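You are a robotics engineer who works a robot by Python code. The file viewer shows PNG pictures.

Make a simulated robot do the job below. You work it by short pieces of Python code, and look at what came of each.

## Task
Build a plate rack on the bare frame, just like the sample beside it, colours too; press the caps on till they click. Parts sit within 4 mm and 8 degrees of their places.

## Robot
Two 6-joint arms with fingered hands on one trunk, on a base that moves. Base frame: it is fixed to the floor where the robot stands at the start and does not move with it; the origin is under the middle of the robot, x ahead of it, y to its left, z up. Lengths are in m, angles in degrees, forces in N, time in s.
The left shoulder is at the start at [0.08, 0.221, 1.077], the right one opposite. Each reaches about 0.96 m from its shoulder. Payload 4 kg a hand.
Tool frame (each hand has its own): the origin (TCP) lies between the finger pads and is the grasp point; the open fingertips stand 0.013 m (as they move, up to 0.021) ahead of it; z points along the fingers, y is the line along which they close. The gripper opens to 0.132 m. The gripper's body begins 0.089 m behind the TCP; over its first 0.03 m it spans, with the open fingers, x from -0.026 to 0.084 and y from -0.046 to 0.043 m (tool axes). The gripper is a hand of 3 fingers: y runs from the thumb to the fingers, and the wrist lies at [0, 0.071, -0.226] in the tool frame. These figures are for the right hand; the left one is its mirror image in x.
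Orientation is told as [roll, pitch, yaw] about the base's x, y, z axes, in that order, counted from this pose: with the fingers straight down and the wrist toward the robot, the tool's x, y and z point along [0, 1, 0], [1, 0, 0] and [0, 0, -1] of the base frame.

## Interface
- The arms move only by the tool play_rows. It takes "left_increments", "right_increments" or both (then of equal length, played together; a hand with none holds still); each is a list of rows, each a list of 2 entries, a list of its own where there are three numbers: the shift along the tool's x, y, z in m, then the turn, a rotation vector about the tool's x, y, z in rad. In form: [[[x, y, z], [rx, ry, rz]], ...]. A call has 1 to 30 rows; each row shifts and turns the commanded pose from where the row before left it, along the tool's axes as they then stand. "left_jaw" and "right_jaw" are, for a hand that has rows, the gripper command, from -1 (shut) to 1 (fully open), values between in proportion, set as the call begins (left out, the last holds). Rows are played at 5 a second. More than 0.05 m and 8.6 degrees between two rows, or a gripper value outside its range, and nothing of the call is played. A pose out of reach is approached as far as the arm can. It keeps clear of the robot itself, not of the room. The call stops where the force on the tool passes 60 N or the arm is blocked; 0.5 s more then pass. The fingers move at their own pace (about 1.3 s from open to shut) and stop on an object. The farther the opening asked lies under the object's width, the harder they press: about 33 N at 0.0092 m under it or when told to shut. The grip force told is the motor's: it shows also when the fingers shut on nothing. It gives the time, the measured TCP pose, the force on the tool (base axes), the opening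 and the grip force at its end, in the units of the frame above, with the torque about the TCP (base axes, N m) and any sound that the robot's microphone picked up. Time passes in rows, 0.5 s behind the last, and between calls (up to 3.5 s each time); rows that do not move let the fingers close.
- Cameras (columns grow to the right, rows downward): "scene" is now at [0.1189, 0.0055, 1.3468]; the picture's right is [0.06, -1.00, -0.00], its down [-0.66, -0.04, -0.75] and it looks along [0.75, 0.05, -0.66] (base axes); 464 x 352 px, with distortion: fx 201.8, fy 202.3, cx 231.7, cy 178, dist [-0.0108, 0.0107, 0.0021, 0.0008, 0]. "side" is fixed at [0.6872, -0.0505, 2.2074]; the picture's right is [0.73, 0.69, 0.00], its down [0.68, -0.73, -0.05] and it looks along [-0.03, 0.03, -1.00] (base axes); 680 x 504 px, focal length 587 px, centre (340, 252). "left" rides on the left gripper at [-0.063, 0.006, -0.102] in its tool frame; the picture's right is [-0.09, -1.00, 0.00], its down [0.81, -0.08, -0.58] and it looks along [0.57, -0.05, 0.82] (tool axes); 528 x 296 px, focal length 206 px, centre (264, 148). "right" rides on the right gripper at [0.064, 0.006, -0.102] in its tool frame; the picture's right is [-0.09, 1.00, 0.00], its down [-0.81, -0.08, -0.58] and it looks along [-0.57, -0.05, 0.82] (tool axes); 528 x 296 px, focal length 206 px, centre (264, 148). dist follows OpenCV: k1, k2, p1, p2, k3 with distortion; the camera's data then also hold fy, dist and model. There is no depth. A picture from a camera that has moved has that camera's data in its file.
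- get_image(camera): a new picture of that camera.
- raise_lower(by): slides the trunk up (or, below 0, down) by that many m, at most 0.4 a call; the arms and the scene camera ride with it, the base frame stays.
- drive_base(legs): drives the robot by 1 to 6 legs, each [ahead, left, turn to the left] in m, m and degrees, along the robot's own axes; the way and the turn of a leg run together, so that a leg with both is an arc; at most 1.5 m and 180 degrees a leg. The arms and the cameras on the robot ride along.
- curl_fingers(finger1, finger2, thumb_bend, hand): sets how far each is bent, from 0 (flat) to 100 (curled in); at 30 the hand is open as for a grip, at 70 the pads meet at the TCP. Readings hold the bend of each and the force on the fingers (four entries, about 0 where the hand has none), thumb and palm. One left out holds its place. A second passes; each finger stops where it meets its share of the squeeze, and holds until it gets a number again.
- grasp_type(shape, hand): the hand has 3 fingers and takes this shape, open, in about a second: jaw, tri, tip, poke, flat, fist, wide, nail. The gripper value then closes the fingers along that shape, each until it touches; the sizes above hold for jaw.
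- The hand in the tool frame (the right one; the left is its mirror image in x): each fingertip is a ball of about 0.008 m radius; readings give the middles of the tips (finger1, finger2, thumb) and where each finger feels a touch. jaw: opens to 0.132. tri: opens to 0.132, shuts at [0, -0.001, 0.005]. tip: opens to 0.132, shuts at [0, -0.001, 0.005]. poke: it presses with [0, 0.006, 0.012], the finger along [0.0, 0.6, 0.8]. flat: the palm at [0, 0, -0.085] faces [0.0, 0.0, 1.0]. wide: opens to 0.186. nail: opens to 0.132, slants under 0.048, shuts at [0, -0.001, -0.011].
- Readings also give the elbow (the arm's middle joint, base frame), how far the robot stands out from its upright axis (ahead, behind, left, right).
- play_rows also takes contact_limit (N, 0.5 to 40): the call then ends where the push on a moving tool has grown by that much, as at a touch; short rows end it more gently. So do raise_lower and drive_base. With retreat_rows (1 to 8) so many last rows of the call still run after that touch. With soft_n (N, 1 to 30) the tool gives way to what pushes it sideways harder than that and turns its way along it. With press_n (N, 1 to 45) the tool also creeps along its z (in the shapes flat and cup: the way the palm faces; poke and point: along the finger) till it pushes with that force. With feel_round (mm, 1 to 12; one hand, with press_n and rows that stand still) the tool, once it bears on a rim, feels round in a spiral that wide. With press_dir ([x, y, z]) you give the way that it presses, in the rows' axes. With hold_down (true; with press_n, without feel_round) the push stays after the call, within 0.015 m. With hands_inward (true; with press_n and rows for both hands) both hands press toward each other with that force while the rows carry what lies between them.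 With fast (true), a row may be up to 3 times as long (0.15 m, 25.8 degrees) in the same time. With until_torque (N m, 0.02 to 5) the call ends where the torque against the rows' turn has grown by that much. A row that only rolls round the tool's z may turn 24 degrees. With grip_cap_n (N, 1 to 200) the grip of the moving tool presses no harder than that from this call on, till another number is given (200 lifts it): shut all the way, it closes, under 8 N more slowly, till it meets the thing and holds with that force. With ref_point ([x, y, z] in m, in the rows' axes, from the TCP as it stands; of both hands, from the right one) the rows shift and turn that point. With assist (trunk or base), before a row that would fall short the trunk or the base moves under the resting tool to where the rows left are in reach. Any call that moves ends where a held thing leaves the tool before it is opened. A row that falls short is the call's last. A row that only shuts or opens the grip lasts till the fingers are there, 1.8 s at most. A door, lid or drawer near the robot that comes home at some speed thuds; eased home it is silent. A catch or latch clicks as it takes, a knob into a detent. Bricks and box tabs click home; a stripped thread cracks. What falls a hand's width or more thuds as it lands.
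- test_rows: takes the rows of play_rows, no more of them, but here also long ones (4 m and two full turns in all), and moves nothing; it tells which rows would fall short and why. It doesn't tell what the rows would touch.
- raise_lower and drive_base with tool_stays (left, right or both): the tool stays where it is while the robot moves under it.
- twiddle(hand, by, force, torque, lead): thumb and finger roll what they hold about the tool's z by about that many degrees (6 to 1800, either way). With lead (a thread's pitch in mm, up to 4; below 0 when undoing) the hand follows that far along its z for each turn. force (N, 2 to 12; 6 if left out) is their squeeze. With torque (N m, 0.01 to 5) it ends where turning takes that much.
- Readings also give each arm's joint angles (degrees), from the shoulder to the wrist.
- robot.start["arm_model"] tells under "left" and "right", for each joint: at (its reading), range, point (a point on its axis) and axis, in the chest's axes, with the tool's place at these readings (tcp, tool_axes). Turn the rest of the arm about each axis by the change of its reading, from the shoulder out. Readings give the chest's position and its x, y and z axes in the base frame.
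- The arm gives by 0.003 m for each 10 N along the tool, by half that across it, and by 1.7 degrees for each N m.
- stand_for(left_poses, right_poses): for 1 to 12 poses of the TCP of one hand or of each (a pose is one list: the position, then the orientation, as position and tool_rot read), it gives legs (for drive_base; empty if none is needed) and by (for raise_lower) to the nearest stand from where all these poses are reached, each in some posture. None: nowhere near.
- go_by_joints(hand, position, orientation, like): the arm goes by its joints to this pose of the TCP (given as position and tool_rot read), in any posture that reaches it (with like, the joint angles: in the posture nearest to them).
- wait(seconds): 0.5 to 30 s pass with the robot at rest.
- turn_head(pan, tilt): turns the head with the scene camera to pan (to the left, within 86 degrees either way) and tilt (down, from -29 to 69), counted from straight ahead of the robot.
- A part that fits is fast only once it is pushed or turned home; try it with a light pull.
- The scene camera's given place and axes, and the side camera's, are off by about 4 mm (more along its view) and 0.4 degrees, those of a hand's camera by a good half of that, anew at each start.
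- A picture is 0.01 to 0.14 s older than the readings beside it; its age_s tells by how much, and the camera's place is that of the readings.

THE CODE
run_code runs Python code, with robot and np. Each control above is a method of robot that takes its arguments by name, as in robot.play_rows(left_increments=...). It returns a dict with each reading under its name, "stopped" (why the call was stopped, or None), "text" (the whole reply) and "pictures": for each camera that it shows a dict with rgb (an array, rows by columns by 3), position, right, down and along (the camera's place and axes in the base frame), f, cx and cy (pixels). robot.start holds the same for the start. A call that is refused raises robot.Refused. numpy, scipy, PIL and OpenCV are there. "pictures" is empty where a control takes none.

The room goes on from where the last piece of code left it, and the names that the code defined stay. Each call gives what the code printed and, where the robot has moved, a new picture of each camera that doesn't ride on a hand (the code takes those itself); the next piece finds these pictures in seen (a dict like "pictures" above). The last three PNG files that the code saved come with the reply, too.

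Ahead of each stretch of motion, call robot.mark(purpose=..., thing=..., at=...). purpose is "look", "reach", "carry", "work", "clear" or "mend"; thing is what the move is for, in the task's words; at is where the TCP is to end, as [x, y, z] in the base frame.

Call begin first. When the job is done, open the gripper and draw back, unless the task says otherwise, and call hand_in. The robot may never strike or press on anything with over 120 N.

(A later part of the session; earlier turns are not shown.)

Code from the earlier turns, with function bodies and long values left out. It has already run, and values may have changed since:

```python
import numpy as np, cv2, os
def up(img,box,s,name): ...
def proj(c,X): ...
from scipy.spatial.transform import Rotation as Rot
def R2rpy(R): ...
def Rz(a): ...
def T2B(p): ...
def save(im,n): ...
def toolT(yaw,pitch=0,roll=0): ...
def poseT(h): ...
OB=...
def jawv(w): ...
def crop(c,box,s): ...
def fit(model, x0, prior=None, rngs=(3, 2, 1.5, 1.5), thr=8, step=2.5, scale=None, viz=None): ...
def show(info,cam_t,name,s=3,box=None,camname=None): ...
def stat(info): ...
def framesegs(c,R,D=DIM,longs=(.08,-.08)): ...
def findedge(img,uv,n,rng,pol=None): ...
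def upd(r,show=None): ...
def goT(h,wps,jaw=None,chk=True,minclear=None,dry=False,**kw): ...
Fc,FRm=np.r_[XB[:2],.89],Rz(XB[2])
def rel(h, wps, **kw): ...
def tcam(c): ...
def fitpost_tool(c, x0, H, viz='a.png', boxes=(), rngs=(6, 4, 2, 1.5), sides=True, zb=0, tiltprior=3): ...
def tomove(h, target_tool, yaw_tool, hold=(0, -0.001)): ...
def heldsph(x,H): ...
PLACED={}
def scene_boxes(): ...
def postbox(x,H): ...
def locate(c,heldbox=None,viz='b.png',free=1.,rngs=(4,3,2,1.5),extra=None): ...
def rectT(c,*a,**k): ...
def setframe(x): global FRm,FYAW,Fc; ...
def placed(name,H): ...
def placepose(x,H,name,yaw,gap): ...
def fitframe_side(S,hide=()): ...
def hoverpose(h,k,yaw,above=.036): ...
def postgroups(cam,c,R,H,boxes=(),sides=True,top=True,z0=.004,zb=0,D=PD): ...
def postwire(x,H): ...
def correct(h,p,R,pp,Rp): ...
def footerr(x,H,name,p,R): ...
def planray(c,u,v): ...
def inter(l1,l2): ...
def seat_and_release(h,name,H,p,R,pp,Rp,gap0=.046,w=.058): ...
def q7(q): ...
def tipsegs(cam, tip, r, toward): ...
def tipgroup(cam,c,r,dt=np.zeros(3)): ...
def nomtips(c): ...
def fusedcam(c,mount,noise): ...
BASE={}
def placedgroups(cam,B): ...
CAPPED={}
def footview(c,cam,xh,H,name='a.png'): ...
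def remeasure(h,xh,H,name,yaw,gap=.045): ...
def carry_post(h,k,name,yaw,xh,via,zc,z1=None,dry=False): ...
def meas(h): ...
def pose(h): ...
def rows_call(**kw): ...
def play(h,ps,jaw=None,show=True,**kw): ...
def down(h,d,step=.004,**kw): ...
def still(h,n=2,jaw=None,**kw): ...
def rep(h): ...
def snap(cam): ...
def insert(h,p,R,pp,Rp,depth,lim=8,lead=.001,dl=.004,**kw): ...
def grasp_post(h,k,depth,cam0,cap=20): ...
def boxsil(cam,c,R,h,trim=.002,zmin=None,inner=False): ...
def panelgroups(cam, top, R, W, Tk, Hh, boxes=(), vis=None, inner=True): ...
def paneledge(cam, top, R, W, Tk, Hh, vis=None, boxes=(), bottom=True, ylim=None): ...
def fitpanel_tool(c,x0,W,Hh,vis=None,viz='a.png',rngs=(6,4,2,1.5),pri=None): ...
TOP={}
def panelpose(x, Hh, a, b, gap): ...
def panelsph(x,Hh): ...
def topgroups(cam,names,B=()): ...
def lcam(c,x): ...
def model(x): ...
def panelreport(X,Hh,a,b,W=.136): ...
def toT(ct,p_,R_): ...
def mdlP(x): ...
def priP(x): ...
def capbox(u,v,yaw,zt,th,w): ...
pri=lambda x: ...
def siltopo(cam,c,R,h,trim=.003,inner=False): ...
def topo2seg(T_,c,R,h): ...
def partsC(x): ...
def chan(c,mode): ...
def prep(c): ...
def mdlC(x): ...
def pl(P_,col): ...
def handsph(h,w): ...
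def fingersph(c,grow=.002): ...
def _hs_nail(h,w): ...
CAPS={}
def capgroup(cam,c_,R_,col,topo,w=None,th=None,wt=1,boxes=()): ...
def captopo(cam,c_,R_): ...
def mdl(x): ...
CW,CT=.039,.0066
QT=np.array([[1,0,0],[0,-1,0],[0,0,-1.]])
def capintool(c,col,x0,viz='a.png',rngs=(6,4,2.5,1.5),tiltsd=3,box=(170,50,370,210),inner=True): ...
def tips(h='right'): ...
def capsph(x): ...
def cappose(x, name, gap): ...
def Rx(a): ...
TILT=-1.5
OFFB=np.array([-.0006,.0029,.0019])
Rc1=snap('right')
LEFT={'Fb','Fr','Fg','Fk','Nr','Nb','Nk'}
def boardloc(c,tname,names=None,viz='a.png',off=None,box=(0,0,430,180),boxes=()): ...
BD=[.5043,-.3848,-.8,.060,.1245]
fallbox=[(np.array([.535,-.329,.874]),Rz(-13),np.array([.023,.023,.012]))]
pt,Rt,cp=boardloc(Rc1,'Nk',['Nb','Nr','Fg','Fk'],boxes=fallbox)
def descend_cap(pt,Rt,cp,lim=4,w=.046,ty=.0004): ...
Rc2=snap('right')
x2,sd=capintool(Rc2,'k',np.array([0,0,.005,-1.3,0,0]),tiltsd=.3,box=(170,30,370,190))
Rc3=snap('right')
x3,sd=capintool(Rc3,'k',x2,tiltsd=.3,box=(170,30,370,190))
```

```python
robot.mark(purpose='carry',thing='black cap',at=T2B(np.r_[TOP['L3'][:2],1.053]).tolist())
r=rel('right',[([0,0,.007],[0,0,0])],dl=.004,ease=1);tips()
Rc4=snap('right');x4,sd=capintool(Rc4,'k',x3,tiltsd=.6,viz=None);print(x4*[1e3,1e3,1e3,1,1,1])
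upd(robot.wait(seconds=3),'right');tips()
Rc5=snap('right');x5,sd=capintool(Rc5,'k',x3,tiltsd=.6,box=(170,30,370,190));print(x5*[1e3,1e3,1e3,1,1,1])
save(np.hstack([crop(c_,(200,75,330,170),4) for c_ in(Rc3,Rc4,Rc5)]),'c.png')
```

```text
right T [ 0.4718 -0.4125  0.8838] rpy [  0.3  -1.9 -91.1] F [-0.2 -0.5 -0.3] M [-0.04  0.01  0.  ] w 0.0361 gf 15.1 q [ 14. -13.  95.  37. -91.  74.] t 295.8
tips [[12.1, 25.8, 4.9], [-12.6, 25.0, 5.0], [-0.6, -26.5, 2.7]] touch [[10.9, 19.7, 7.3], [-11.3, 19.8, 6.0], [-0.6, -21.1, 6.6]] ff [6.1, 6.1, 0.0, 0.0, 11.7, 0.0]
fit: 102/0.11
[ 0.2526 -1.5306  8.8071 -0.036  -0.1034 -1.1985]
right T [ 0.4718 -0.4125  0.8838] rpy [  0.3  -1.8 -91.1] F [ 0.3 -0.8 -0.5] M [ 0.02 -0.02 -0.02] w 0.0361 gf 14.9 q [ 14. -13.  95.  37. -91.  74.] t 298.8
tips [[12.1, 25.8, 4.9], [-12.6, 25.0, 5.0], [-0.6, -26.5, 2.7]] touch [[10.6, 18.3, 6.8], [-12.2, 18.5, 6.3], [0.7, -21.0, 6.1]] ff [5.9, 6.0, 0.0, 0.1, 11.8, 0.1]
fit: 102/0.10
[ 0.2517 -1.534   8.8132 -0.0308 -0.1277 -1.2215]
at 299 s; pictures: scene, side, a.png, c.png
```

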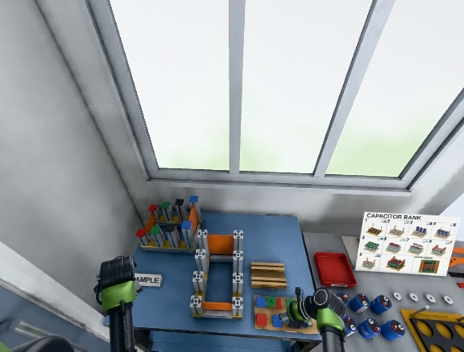

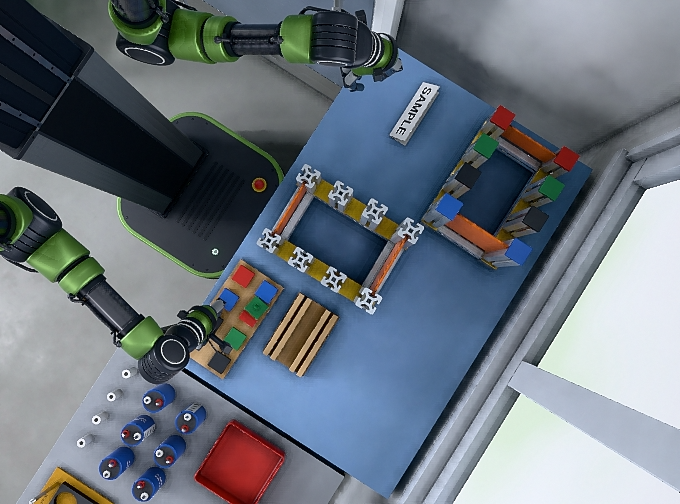

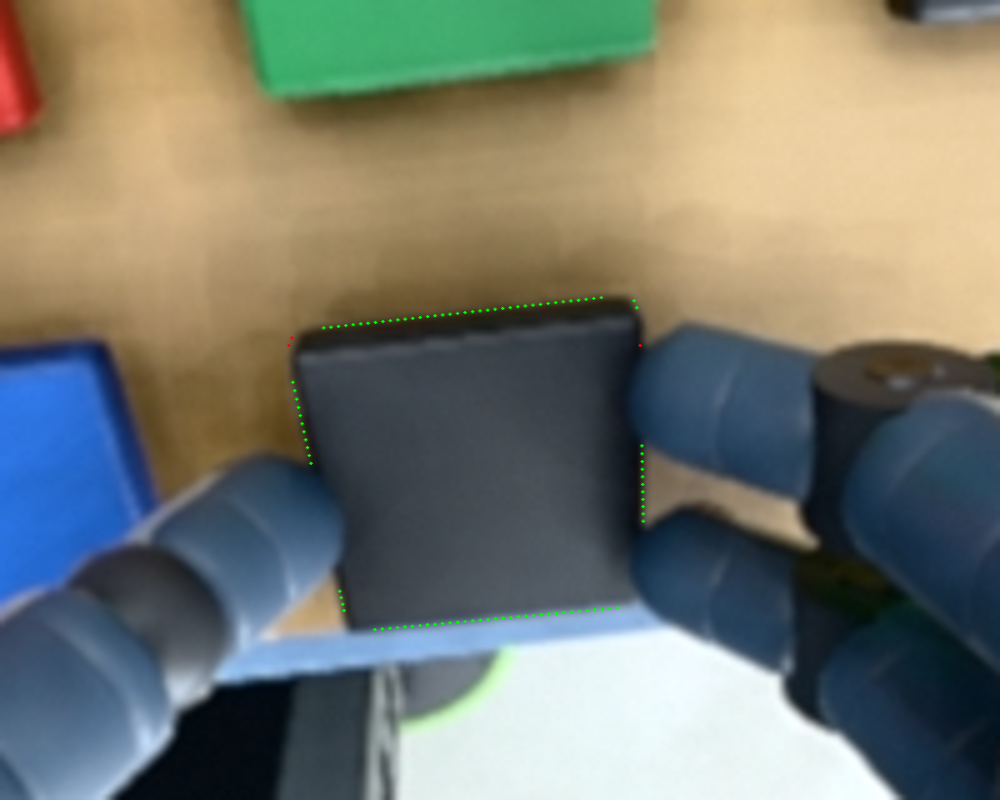

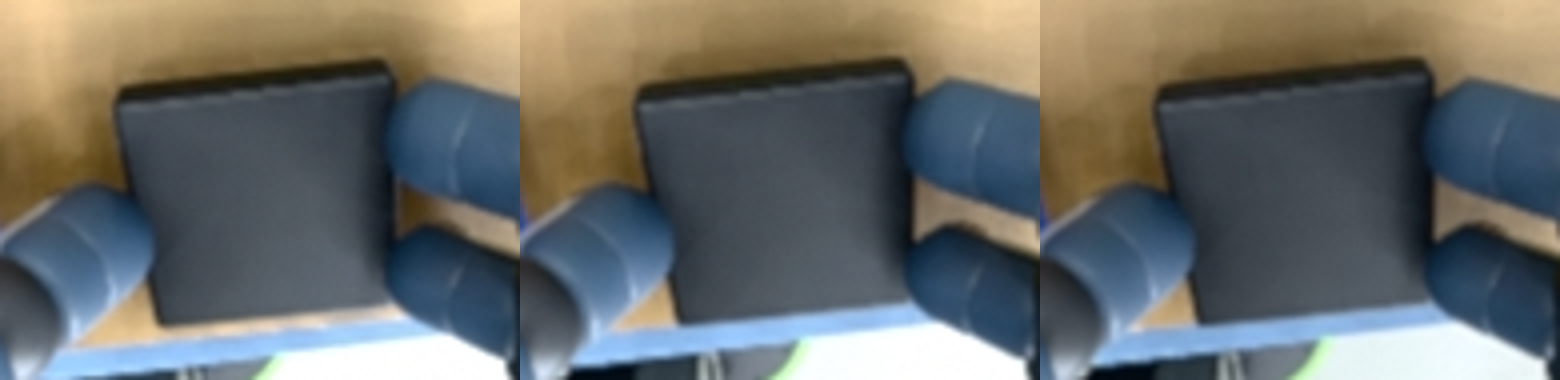

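```python
LEFT.discard('Nk');OB.pop('CNk',None)
r=rel('right',[([0,0,.02],[0,0,0]),([.045,0,.035],[0,0,0])],dl=.02,ease=2,blend=1);tips()
Rc6=snap('right');x6,sd=capintool(Rc6,'k',x5,tiltsd=.6,box=(170,30,370,190));print(x6*[1e3,1e3,1e3,1,1,1])
save(np.hstack([crop(c_,(200,75,330,170),5) for c_ in(Rc5,Rc6)]),'c.png')
```

```text
right T [ 0.5163 -0.4125  0.9189] rpy [  0.3  -1.8 -91.1] F [-1.3 -0.5 -1. ] M [-0.02  0.   -0.01] w 0.0361 gf 15.1 q [ 12.  -8.  96.  38. -95.  80.] t 300.3
tips [[12.1, 25.8, 4.9], [-12.6, 25.0, 5.0], [-0.6, -26.5, 2.7]] touch [[11.3, 18.1, 6.5], [-12.1, 19.3, 7.1], [-0.2, -21.2, 5.7]] ff [5.8, 5.9, 0.1, 0.0, 12.0, 0.0]
fit: 102/0.06
[ 0.0522 -1.5057  9.2589  0.7349 -0.4182 -0.9338]
at 300 s; pictures: scene, side, a.png, c.png
```

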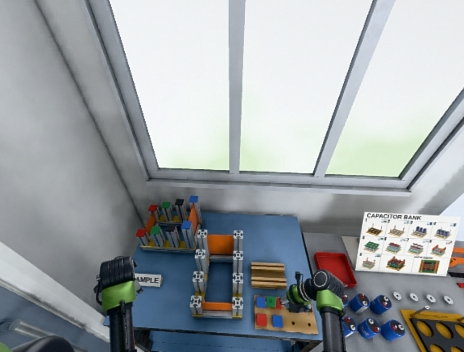

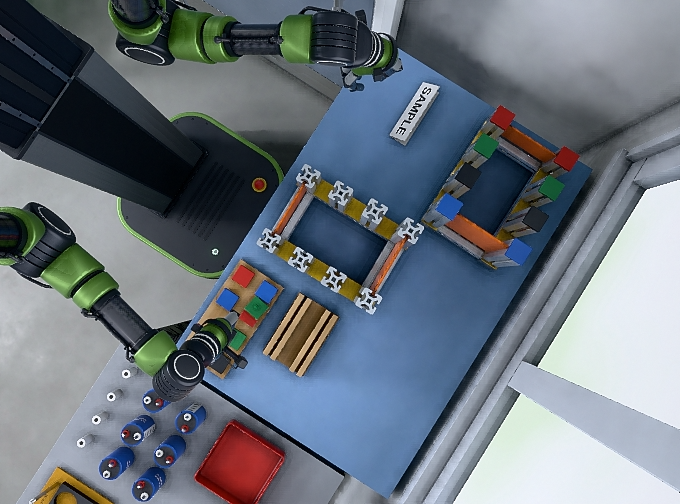

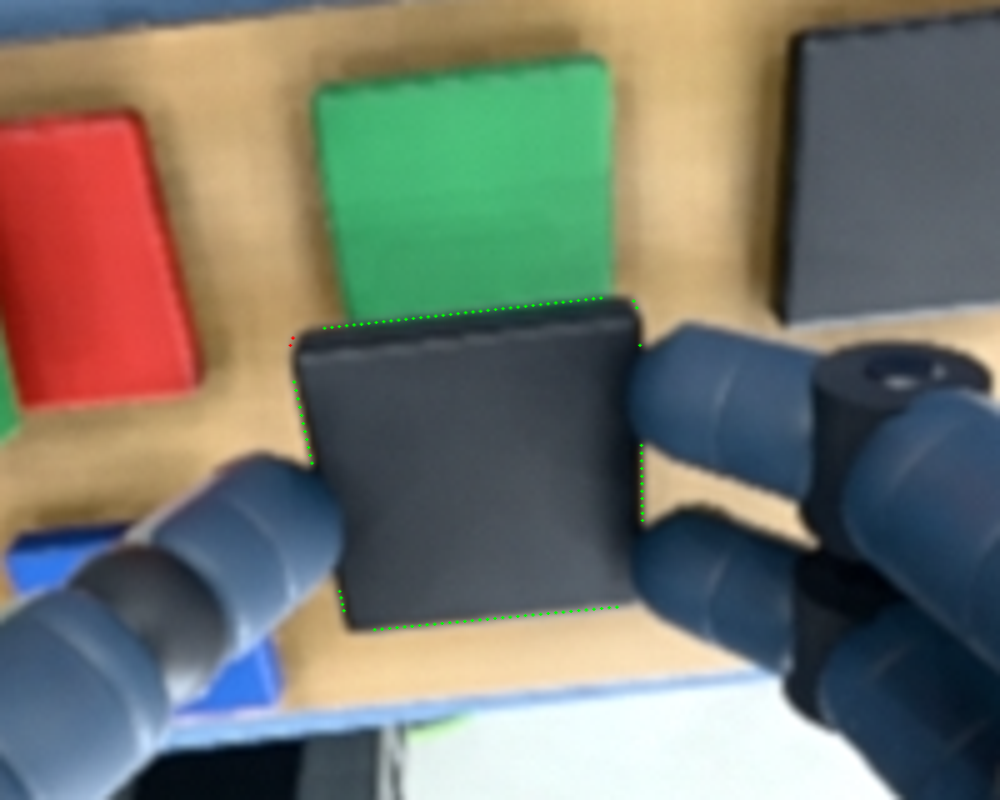

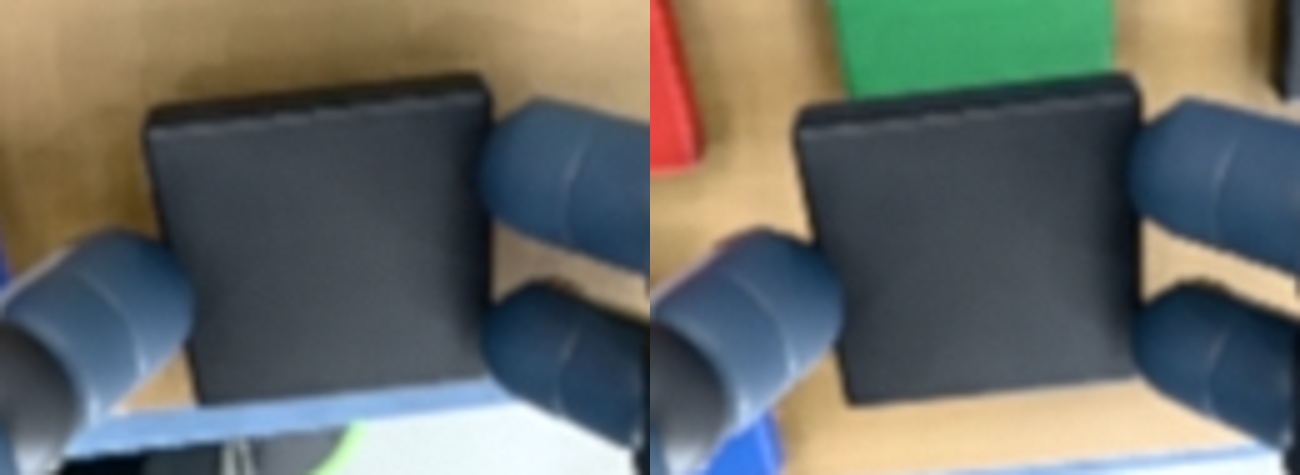

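```python
def inneredge(c,x):
    ct=tcam(c);R_=Rot.from_rotvec(np.radians(x[3:6])).as_matrix()@QT
    P_=np.array([x[:3]+R_@[CW/2,b,0] for b in np.linspace(-.014,.014,30)]);uv=proj(ct,P_)
    n_=np.tile([0,1.],(30,1));t_,g_=findedge(chan(ct,'g'),uv,n_,2.,np.ones(30))
    return t_[:15].mean().round(3),t_[15:].mean().round(3),g_.mean().round(1)
for c_ in(Rc2,Rc3,Rc4,Rc5,Rc6):print(inneredge(c_,x5))
ct=tcam(Rc6);print(proj(ct,np.array([[.02,0,.008],[.02,0,.009]])))
```

```text
(np.float64(1.088), np.float64(1.206), np.float64(29.1))
(np.float64(0.672), np.float64(0.849), np.float64(29.3))
(np.float64(0.306), np.float64(0.598), np.float64(25.9))
(np.float64(0.336), np.float64(0.61), np.float64(23.1))
(np.float64(0.379), np.float64(0.689), np.float64(21.9))
[[265.1955  96.0988]
 [265.1832  95.4301]]
at 300 s; pictures: none, as the robot has not moved
```

```python
xh=np.array([.0002,-.00155,.0087,-.3,0,-1.2])
pH,RH=cappose(xh,'R3',.020);print(pH,R2rpy(RH))
pHc=pH+np.array([.0015,.0013,.0023])
pc_,Rc_=poseT('right')
robot.mark(purpose='carry',thing='black cap',at=T2B(pH-[0,0,.02]).tolist())
wps=[(np.array([.60,-.34,1.0]),Rc_),(np.array([.648,-.255,1.085]),RH),(pHc+[0,-.015,.012],RH),(pHc,RH)]
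ps=goT('right',wps,held=capsph(xh),dry=True,dl=.028,ease=3)
r=play('right',ps);tips()
Rc7=snap('right');up(Rc7['rgb'],(0,0,528,296),2,'c.png');S=snap('side');up(S['rgb'],(280,230,400,330),8,'b.png')
print(inneredge(Rc7,x5))
x7,sd=capintool(Rc7,'k',xh,tiltsd=.5,box=(170,0,370,190));print(x7*[1e3,1e3,1e3,1,1,1])
```

```text
[ 0.6534 -0.1828  1.0742] [ -0.0031   0.3    -89.3316]
rows 16 joint margin (np.float64(14.8), 'j6', 10) max dq 4 q end [-18.  18.  90.  38. -93. 115.] | clear: held-PR3 10mm@15, held-CFg 23mm@0, hand-PR3 26mm@15, held-board 31mm@0, hand-Cfall 37mm@1, held-PR4 38mm@15
right T [ 0.6546 -0.1807  1.075 ] rpy [ -0.1   0.3 -89.3] F [ 0.8 -0.5 -0.2] M [-0.02  0.    0.01] w 0.0358 gf 4.9 q [-18.  18.  91.  38. -94. 115.] t 304.3
tips [[12.6, 24.3, 4.9], [-12.7, 24.7, 4.7], [0.2, -27.3, 4.0]] touch [[10.9, 17.7, 7.7], [-11.6, 17.7, 6.8], [-0.7, -22.1, 7.2]] ff [2.3, 2.1, 0.0, 0.1, 4.0, 0.0]
(np.float64(-0.198), np.float64(-0.217), np.float64(23.9))
fit: 101/0.08
[ 0.3946 -2.2841  9.1747 -0.2208  0.1399 -0.3848]
at 304 s; pictures: scene, side, c.png, b.png, a.png
```

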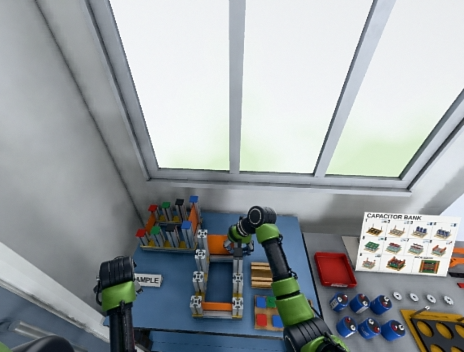

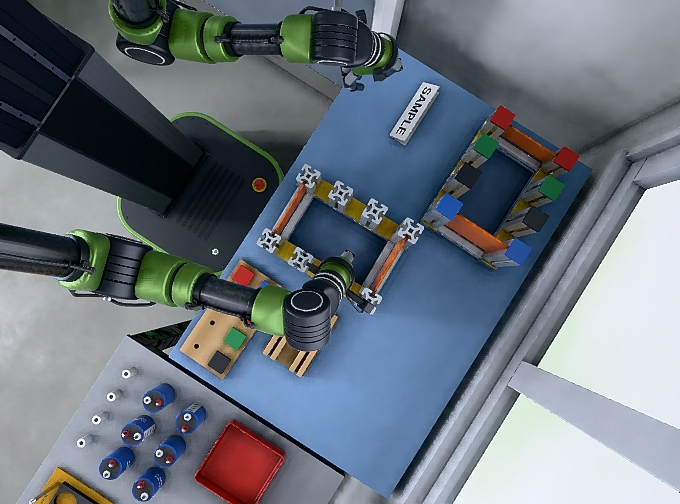

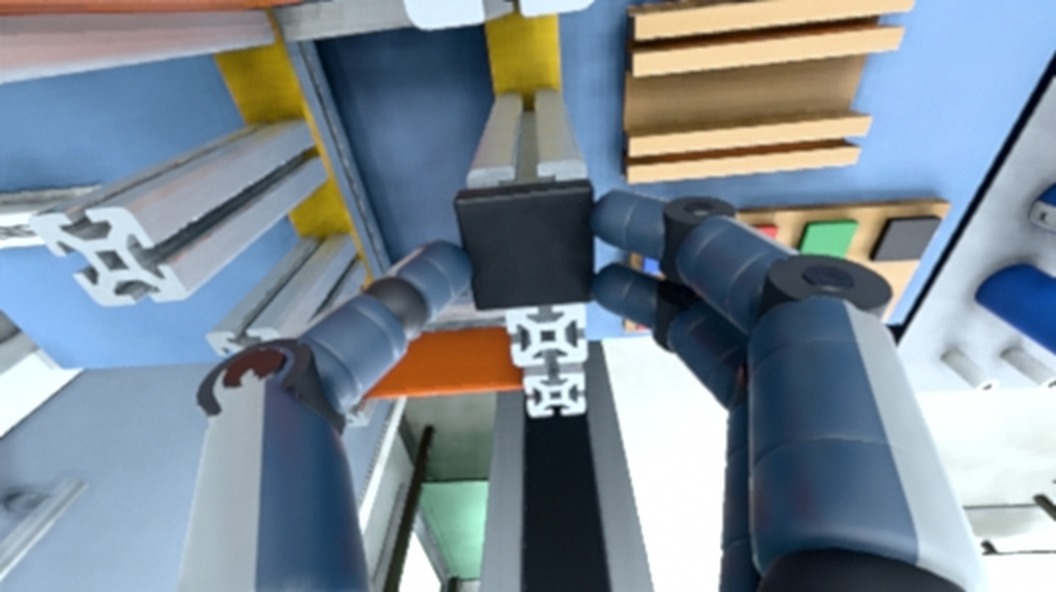

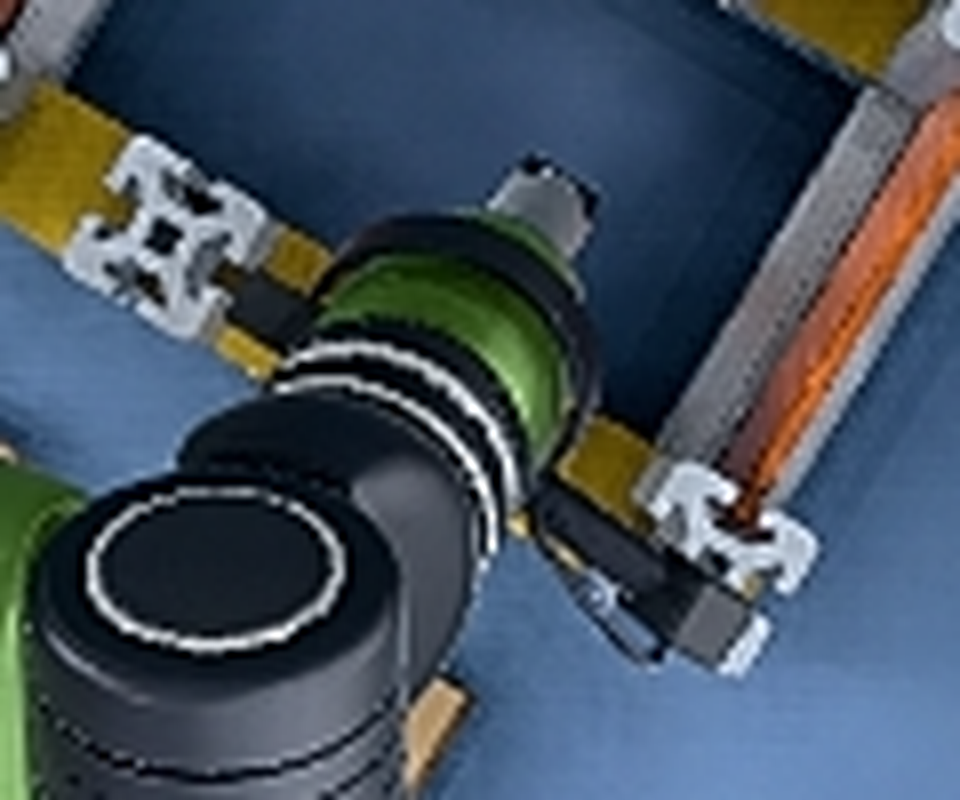

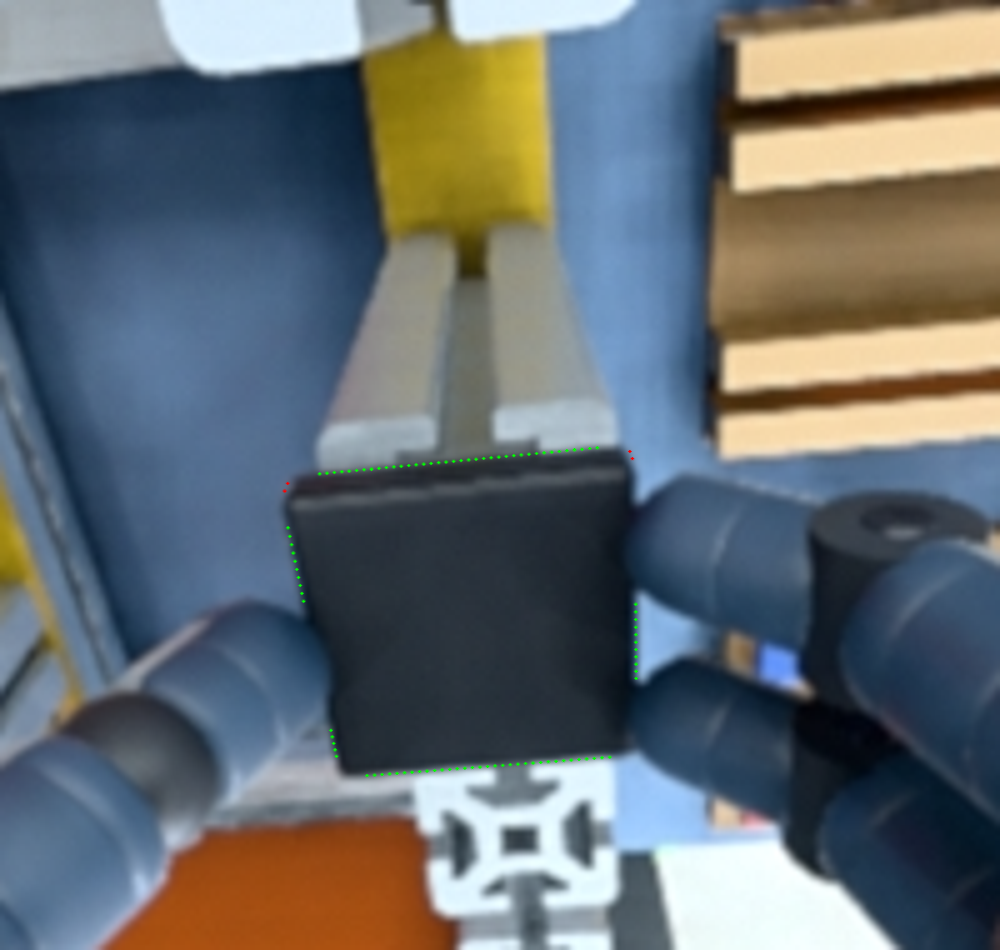

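```python
def postloc(c,name,xh,viz='a.png',off=np.array([-.0015,-.0013,-.0023])):
    prep(c);x0=np.r_[off,0,0,0];_,p0_,R0_=lcam(c,x0)
    Rh=Rot.from_rotvec(np.radians(xh[3:6])).as_matrix()@QT
    Bx=[(np.r_[TOP[n][:2],.898+(PLACED[n]+(.008 if n in CAPPED else 0))/2],FRm,np.array([.02,.02,(PLACED[n]+(.008 if n in CAPPED else 0))/2])) for n in TOP]
    Bx+=[(np.array([OB[k][0],OB[k][1],(OB[k][4]+OB[k][5])/2]),FRm,np.array([.003,.068,(OB[k][5]-OB[k][4])/2])) for k in('panS','panT')]
    held=(p0_+R0_@(xh[:3]+Rh@[0,0,-.004]),R0_@Rh,np.array([.0215,.0215,.0055]))
    cm0=lcam(c,x0)[0];ctp={n:captopo(cm0,np.r_[TOP[n][:2],.9055+PLACED[n]],Rz(TOP[n][2])) for n in CAPPED}
    def mdl(x):
        cm=lcam(c,x[:6])[0];G=[]
        for n in TOP:
            Bo=[b_ for b_ in Bx if np.linalg.norm(b_[0][:2]-TOP[n][:2])>.008]+[held]
            o=x[6:8] if n==name else np.zeros(2)
            for g_ in postgroups(cm,np.r_[TOP[n][:2]+o,.898+PLACED[n]],Rz(TOP[n][2]),PLACED[n],Bo,top=n not in CAPPED,sides=(n==name or n in CAPPED),z0=.01):
                g_['w']=g_.get('w',1)*(1 if n==name else .6);G.append(g_)
        s,n_=framesegs(Fc,FRm,longs=());G.append(dict(cam=cm,segs=s,inside=n_,mode='g',boxes=Bx+[held],w=.3))
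        return G
    xx,sd,info=fit(mdl,np.r_[x0,0,0],lambda x:np.r_[(x[:3]-off)/.002,x[3:6]/.3,x[6:8]/.0002],rngs=(4,3,2,1.5),step=2);stat(info)
    if viz:show(info,BASE[id(c)],viz,3,(0,0,400,230))
    _,pt,Rt=lcam(c,xx[:6]);cc=pt+Rt@xh[:3];Rw=Rt@Rh;peg=cc+Rw@[0,0,-.018];tg_=TOP[name][:2]+xx[6:8]
    tilt=Rot.from_matrix(Rz(TOP[name][2])@Rw.T).as_rotvec(degrees=True)
    print('off',(xx[:3]*1e3).round(1),xx[3:6].round(2),(xx[6:]*1e3).round(2),'sd',(sd[:3]*1e3).round(2))
    gap=cc[2]-.0075-(.898+PLACED[name])
    print('peg off mm',((peg[:2]-tg_)*1e3).round(2),'gap',round(gap*1e3,1),'turn needed',tilt.round(2))
    return pt,Rt,tg_,gap
xh=x7.copy()
pt,Rt,tg_,gap=postloc(Rc7,'R3',xh)
```

```text
fit: 42/0.34 45/0.27 29/0.15 5/0.09 16/0.11 97/0.13 0/0.00 22/0.12 30/0.66 43/0.43 6/0.20 18/0.15
off [-0.3 -1.6 -3.1] [0.12 0.19 0.19] [ 0.17 -0.09] sd [0.06 0.14 0.22]
peg off mm [0.89 0.62] gap 18.3 turn needed [-0.2  -0.17  0.53]
at 304 s; pictures: a.png
```

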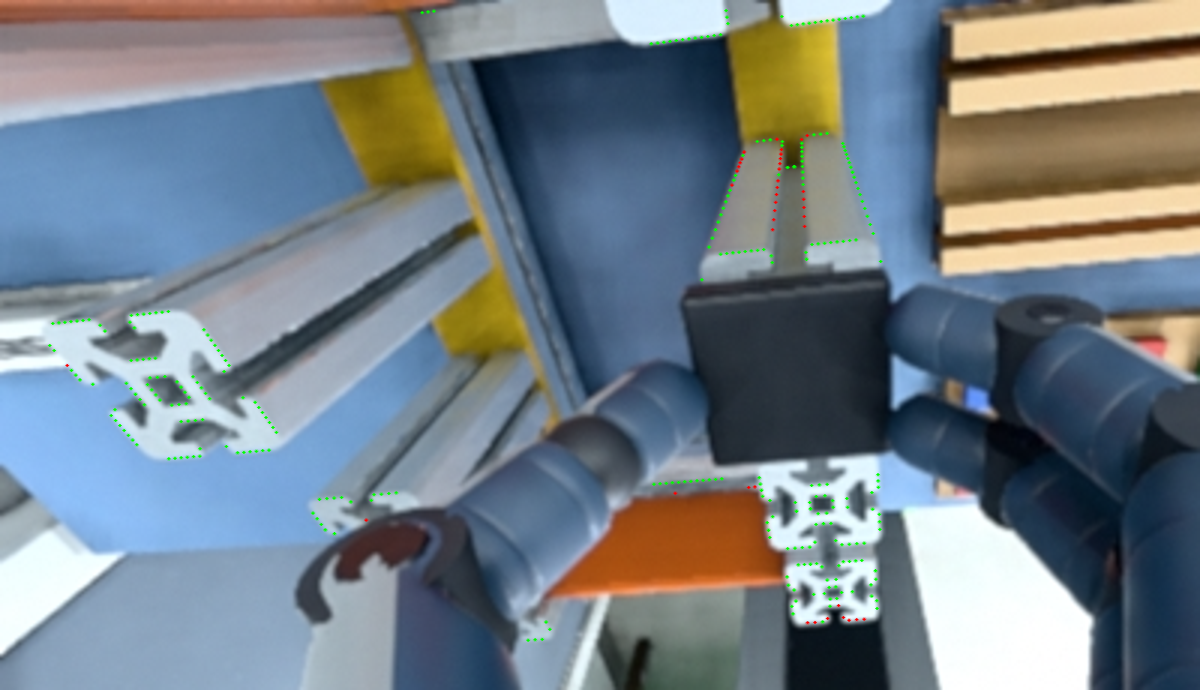

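```python
def setcap(pt,Rt,tg_,gap,xh,name,lim=4,extra=.003):
    Rh=Rot.from_rotvec(np.radians(xh[3:6])).as_matrix()@QT;Rn=Rz(TOP[name][2])@Rh.T
    a=Rot.from_matrix(Rn@Rt.T).as_rotvec(degrees=True);a[:2]*=.6;Rn=Rot.from_rotvec(np.radians(a)).as_matrix()@Rt
    d=tg_-(pt+Rn@(xh[:3]+Rh@[0,0,-.018]))[:2];z0=meas('right')[0][2]
    r=rel('right',[([d[0],d[1],-.003],a),([d[0],d[1],-gap-extra],a)],dl=.003,blend=.3,ease=1,contact_limit=lim);tips()
    print('went down %.1f of gap %.1f'%((z0-meas('right')[0][2])*1e3,gap*1e3));return r
r=setcap(pt,Rt,tg_,gap,xh,'R3')
Rc8=snap('right');up(Rc8['rgb'],(170,0,370,190),5,'c.png')
x8,sd=capintool(Rc8,'k',xh,tiltsd=2,viz=None);print(x8*[1e3,1e3,1e3,1,1,1]);_=postloc(Rc8,'R3',x8)
```

```text
STOPPED: stopped in row 9 (right hand): the force on the tool changed by as much as was asked; the commanded pose now lies on the row's line, as far along as the tool got
right T [ 0.6536 -0.1827  1.0578] rpy [  0.3   0.3 -88.7] F [0.7 1.1 1.4] M [ 0.01 -0.02  0.02] w 0.0348 gf 8.9 q [-18.  17.  89.  38. -92. 113.] t 306.9
tips [[12.3, 24.9, 4.9], [-11.6, 25.1, 5.0], [-0.4, -26.9, 3.5]] touch [[10.6, 19.3, 8.3], [-11.8, 19.1, 7.7], [0.3, -21.1, 7.0]] ff [3.9, 3.2, 0.0, 0.0, 6.8, 0.0]
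went down 17.2 of gap 18.3
fit: 99/0.08
[ 0.5761 -1.671   9.0955  0.2525  0.3327 -0.6052]
fit: 43/0.31 65/0.28 27/0.21 2/0.28 18/0.15 96/0.10 0/0.00 0/0.00 32/0.71 47/0.29 6/0.28 21/0.14
off [-0.6 -1.2 -2.7] [-0.07  0.16  0.23] [-0.01 -0.33] sd [0.05 0.22 0.23]
peg off mm [ 0.6  -0.68] gap 0.8 turn needed [-0.49  0.44 -0.31]
at 307 s; pictures: scene, side, c.png, a.png
```

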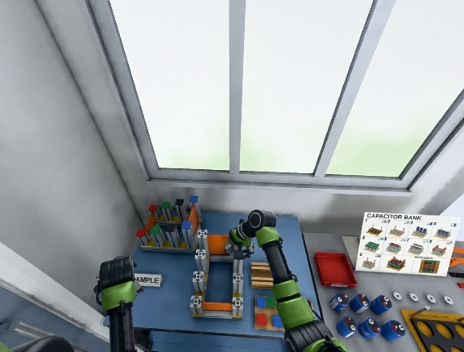

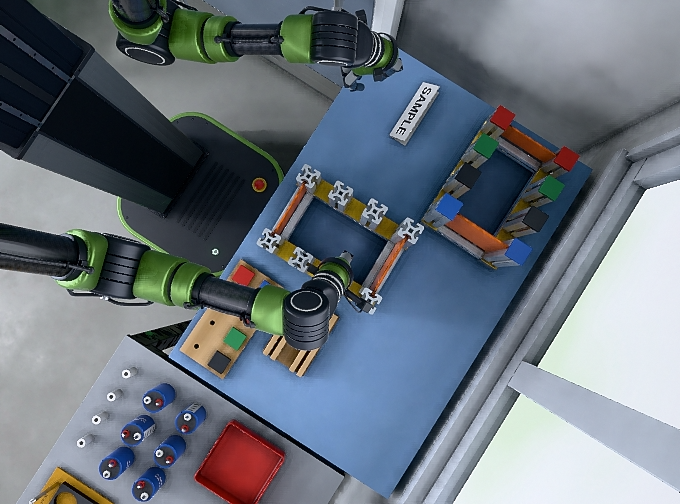

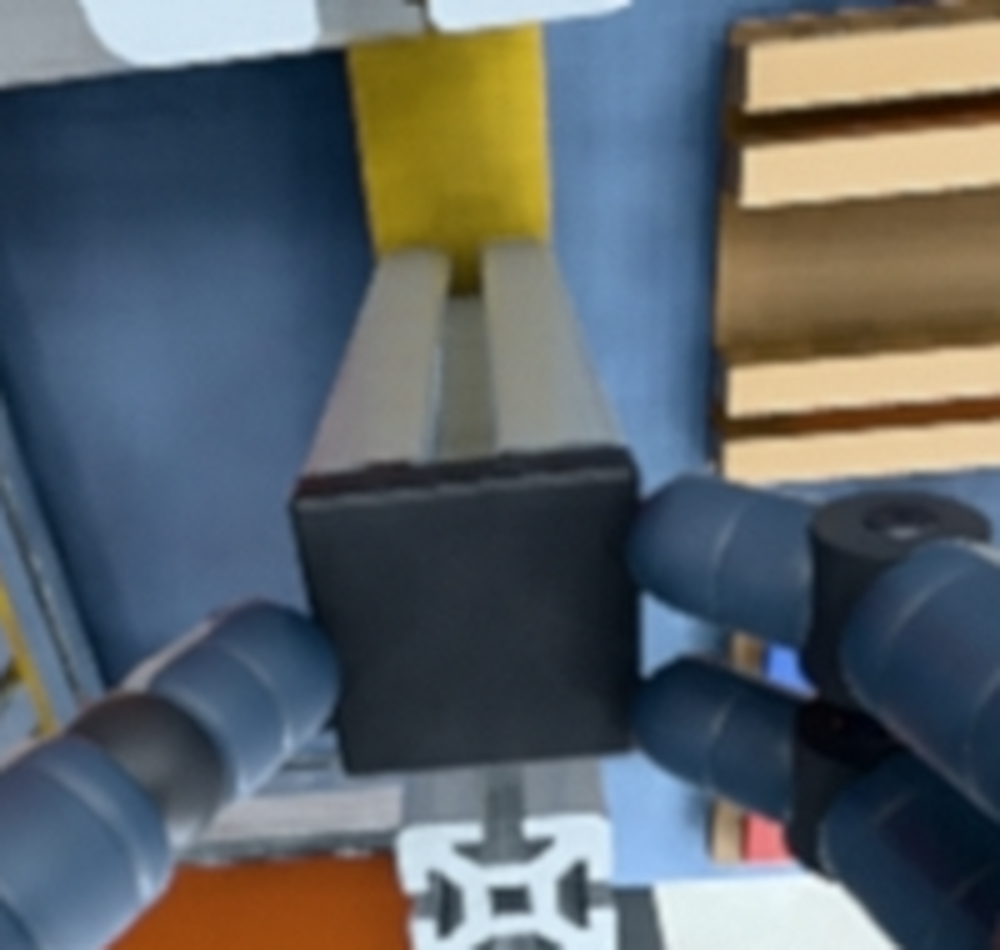

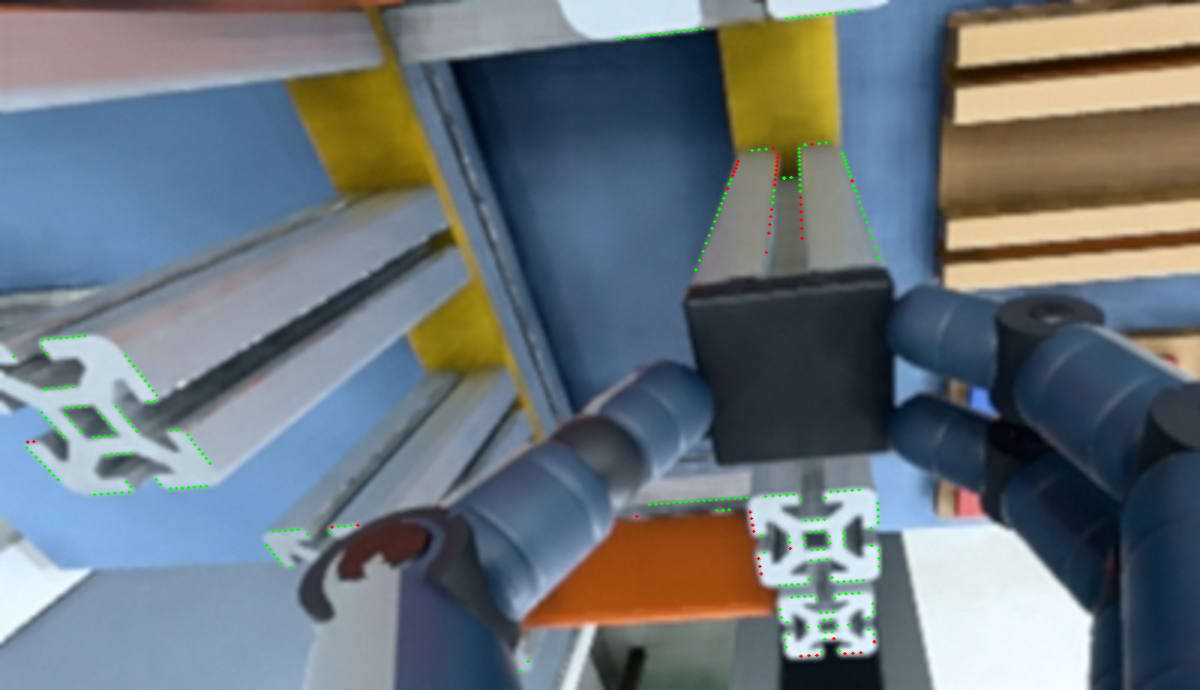

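```python
robot.mark(purpose='work',thing='black cap',at=T2B(pt-[0,0,.019]).tolist())
r=still('right',5,press_n=20);tips()
Rc9=snap('right');up(Rc9['rgb'],(170,0,370,190),5,'c.png')
x9,sd=capintool(Rc9,'k',x8,tiltsd=2,viz=None);print(x9*[1e3,1e3,1e3,1,1,1]);_=postloc(Rc9,'R3',x9,viz=None)
```

```text
right T [ 0.6538 -0.1826  1.0539] rpy [  0.6   0.6 -88.5] F [-0.7 -0.4 19.3] M [-0.02  0.04  0.02] w 0.0376 gf 15.1 q [-18.  17.  88.  38. -91. 112.] t 308.4
tips [[12.2, 23.7, 4.8], [-11.6, 23.6, 3.9], [0.3, -27.6, 2.9]] touch [[12.4, 18.1, 3.9], [-11.6, 18.7, 3.5], [-0.1, -20.8, 3.4]] ff [7.9, 8.3, 0.0, 0.0, 18.0, 0.0]
fit: 99/0.07
[ 0.2896 -1.999   6.2781 -0.0837 -0.2454 -0.5655]
fit: 48/0.55 67/0.41 26/0.20 2/0.30 16/0.11 97/0.08 0/0.00 1/0.87 36/0.59 47/0.56 6/0.21 27/0.14
off [ 0.1 -0.6 -2.3] [-0.11  0.17  0.12] [ 0.05 -0.08] sd [0.05 0.21 0.22]
peg off mm [0.26 0.36] gap 0.3 turn needed [-0.35  0.17 -0.25]
at 308 s; pictures: scene, side, c.png
```

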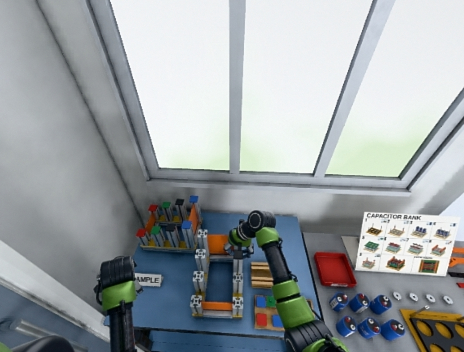

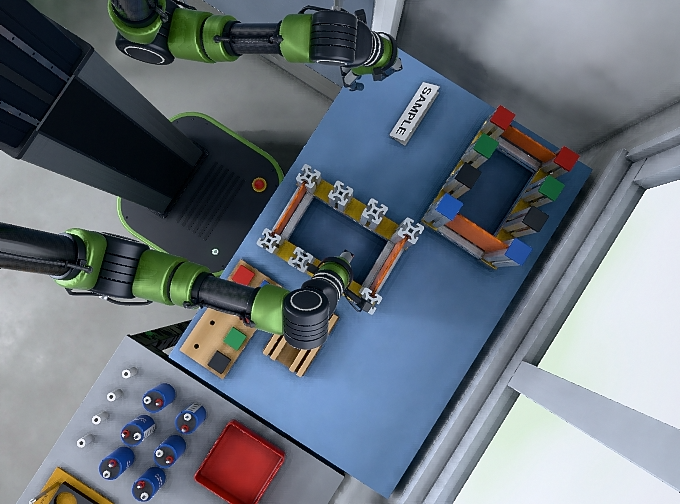

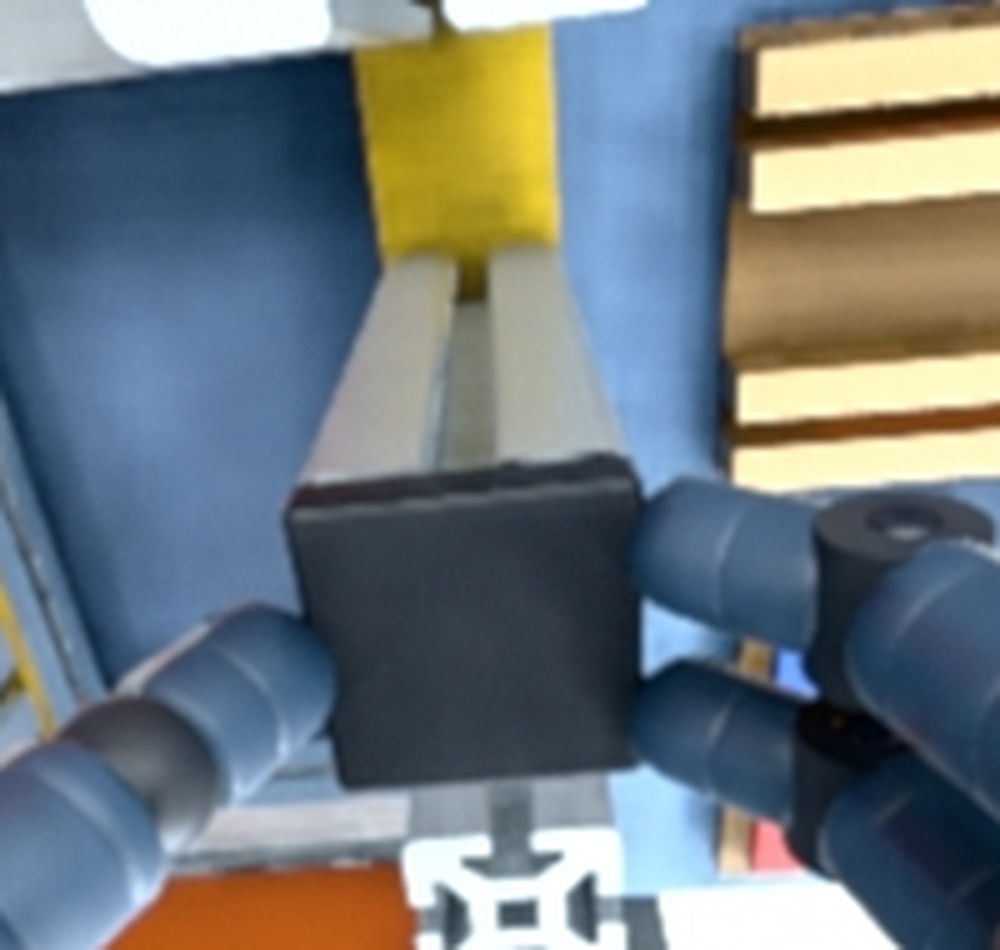

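```python
print(r['text'].split('\n')[-3:])
r=still('right',7,jaw=-1,grip_cap_n=33,press_n=32);tips();print(r['text'].split('\n')[-2:])
Rc9=snap('right');up(Rc9['rgb'],(170,0,370,190),5,'c.png')
x9,sd=capintool(Rc9,'k',x9,tiltsd=2,viz=None);print(x9*[1e3,1e3,1e3,1,1,1]);_=postloc(Rc9,'R3',x9,viz=None)
```

```text
['chest position: [0.1432, -0.1626, 1.5728]', 'chest axes: [[0.9837, 0.18, 0.0], [-0.18, 0.9837, -0.0008], [-0.0001, 0.0007, 1.0]]', 'head pan, tilt: [3.7, 41.3]']
right T [ 0.6537 -0.1811  1.0513] rpy [  0.8   0.2 -88.8] F [-1.7 -0.1 29.9] M [-0.12  0.01  0.  ] w 0.0386 gf 32.5 q [-18.  17.  88.  38. -90. 112.] t 310.4
tips [[12.2, 23.7, 4.8], [-11.6, 23.6, 3.9], [-0.2, -26.2, 2.2]] touch [[11.4, 18.3, 3.9], [-12.0, 18.9, 3.6], [0.5, -21.3, 1.7]] ff [17.4, 17.9, 0.0, 0.0, 35.3, 0.1]
['chest axes: [[0.9837, 0.18, 0.0012], [-0.18, 0.9837, -0.0006], [-0.0013, 0.0003, 1.0]]', 'head pan, tilt: [3.7, 41.3]']
fit: 96/0.09
[ 0.2567 -1.3997  4.2277  0.0829 -0.4642 -0.471 ]
fit: 48/0.60 68/0.49 25/0.08 3/0.25 13/0.13 97/0.11 0/0.00 2/0.72 36/0.42 48/0.47 6/0.31 31/0.13
off [-0.3 -1.3 -2.1] [-0.11  0.11  0.24] [ 0.13 -0.06] sd [0.05 0.2  0.21]
peg off mm [0.13 0.39] gap 0.2 turn needed [-0.16  0.17 -0.12]
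at 310 s; pictures: scene, side, c.png
```

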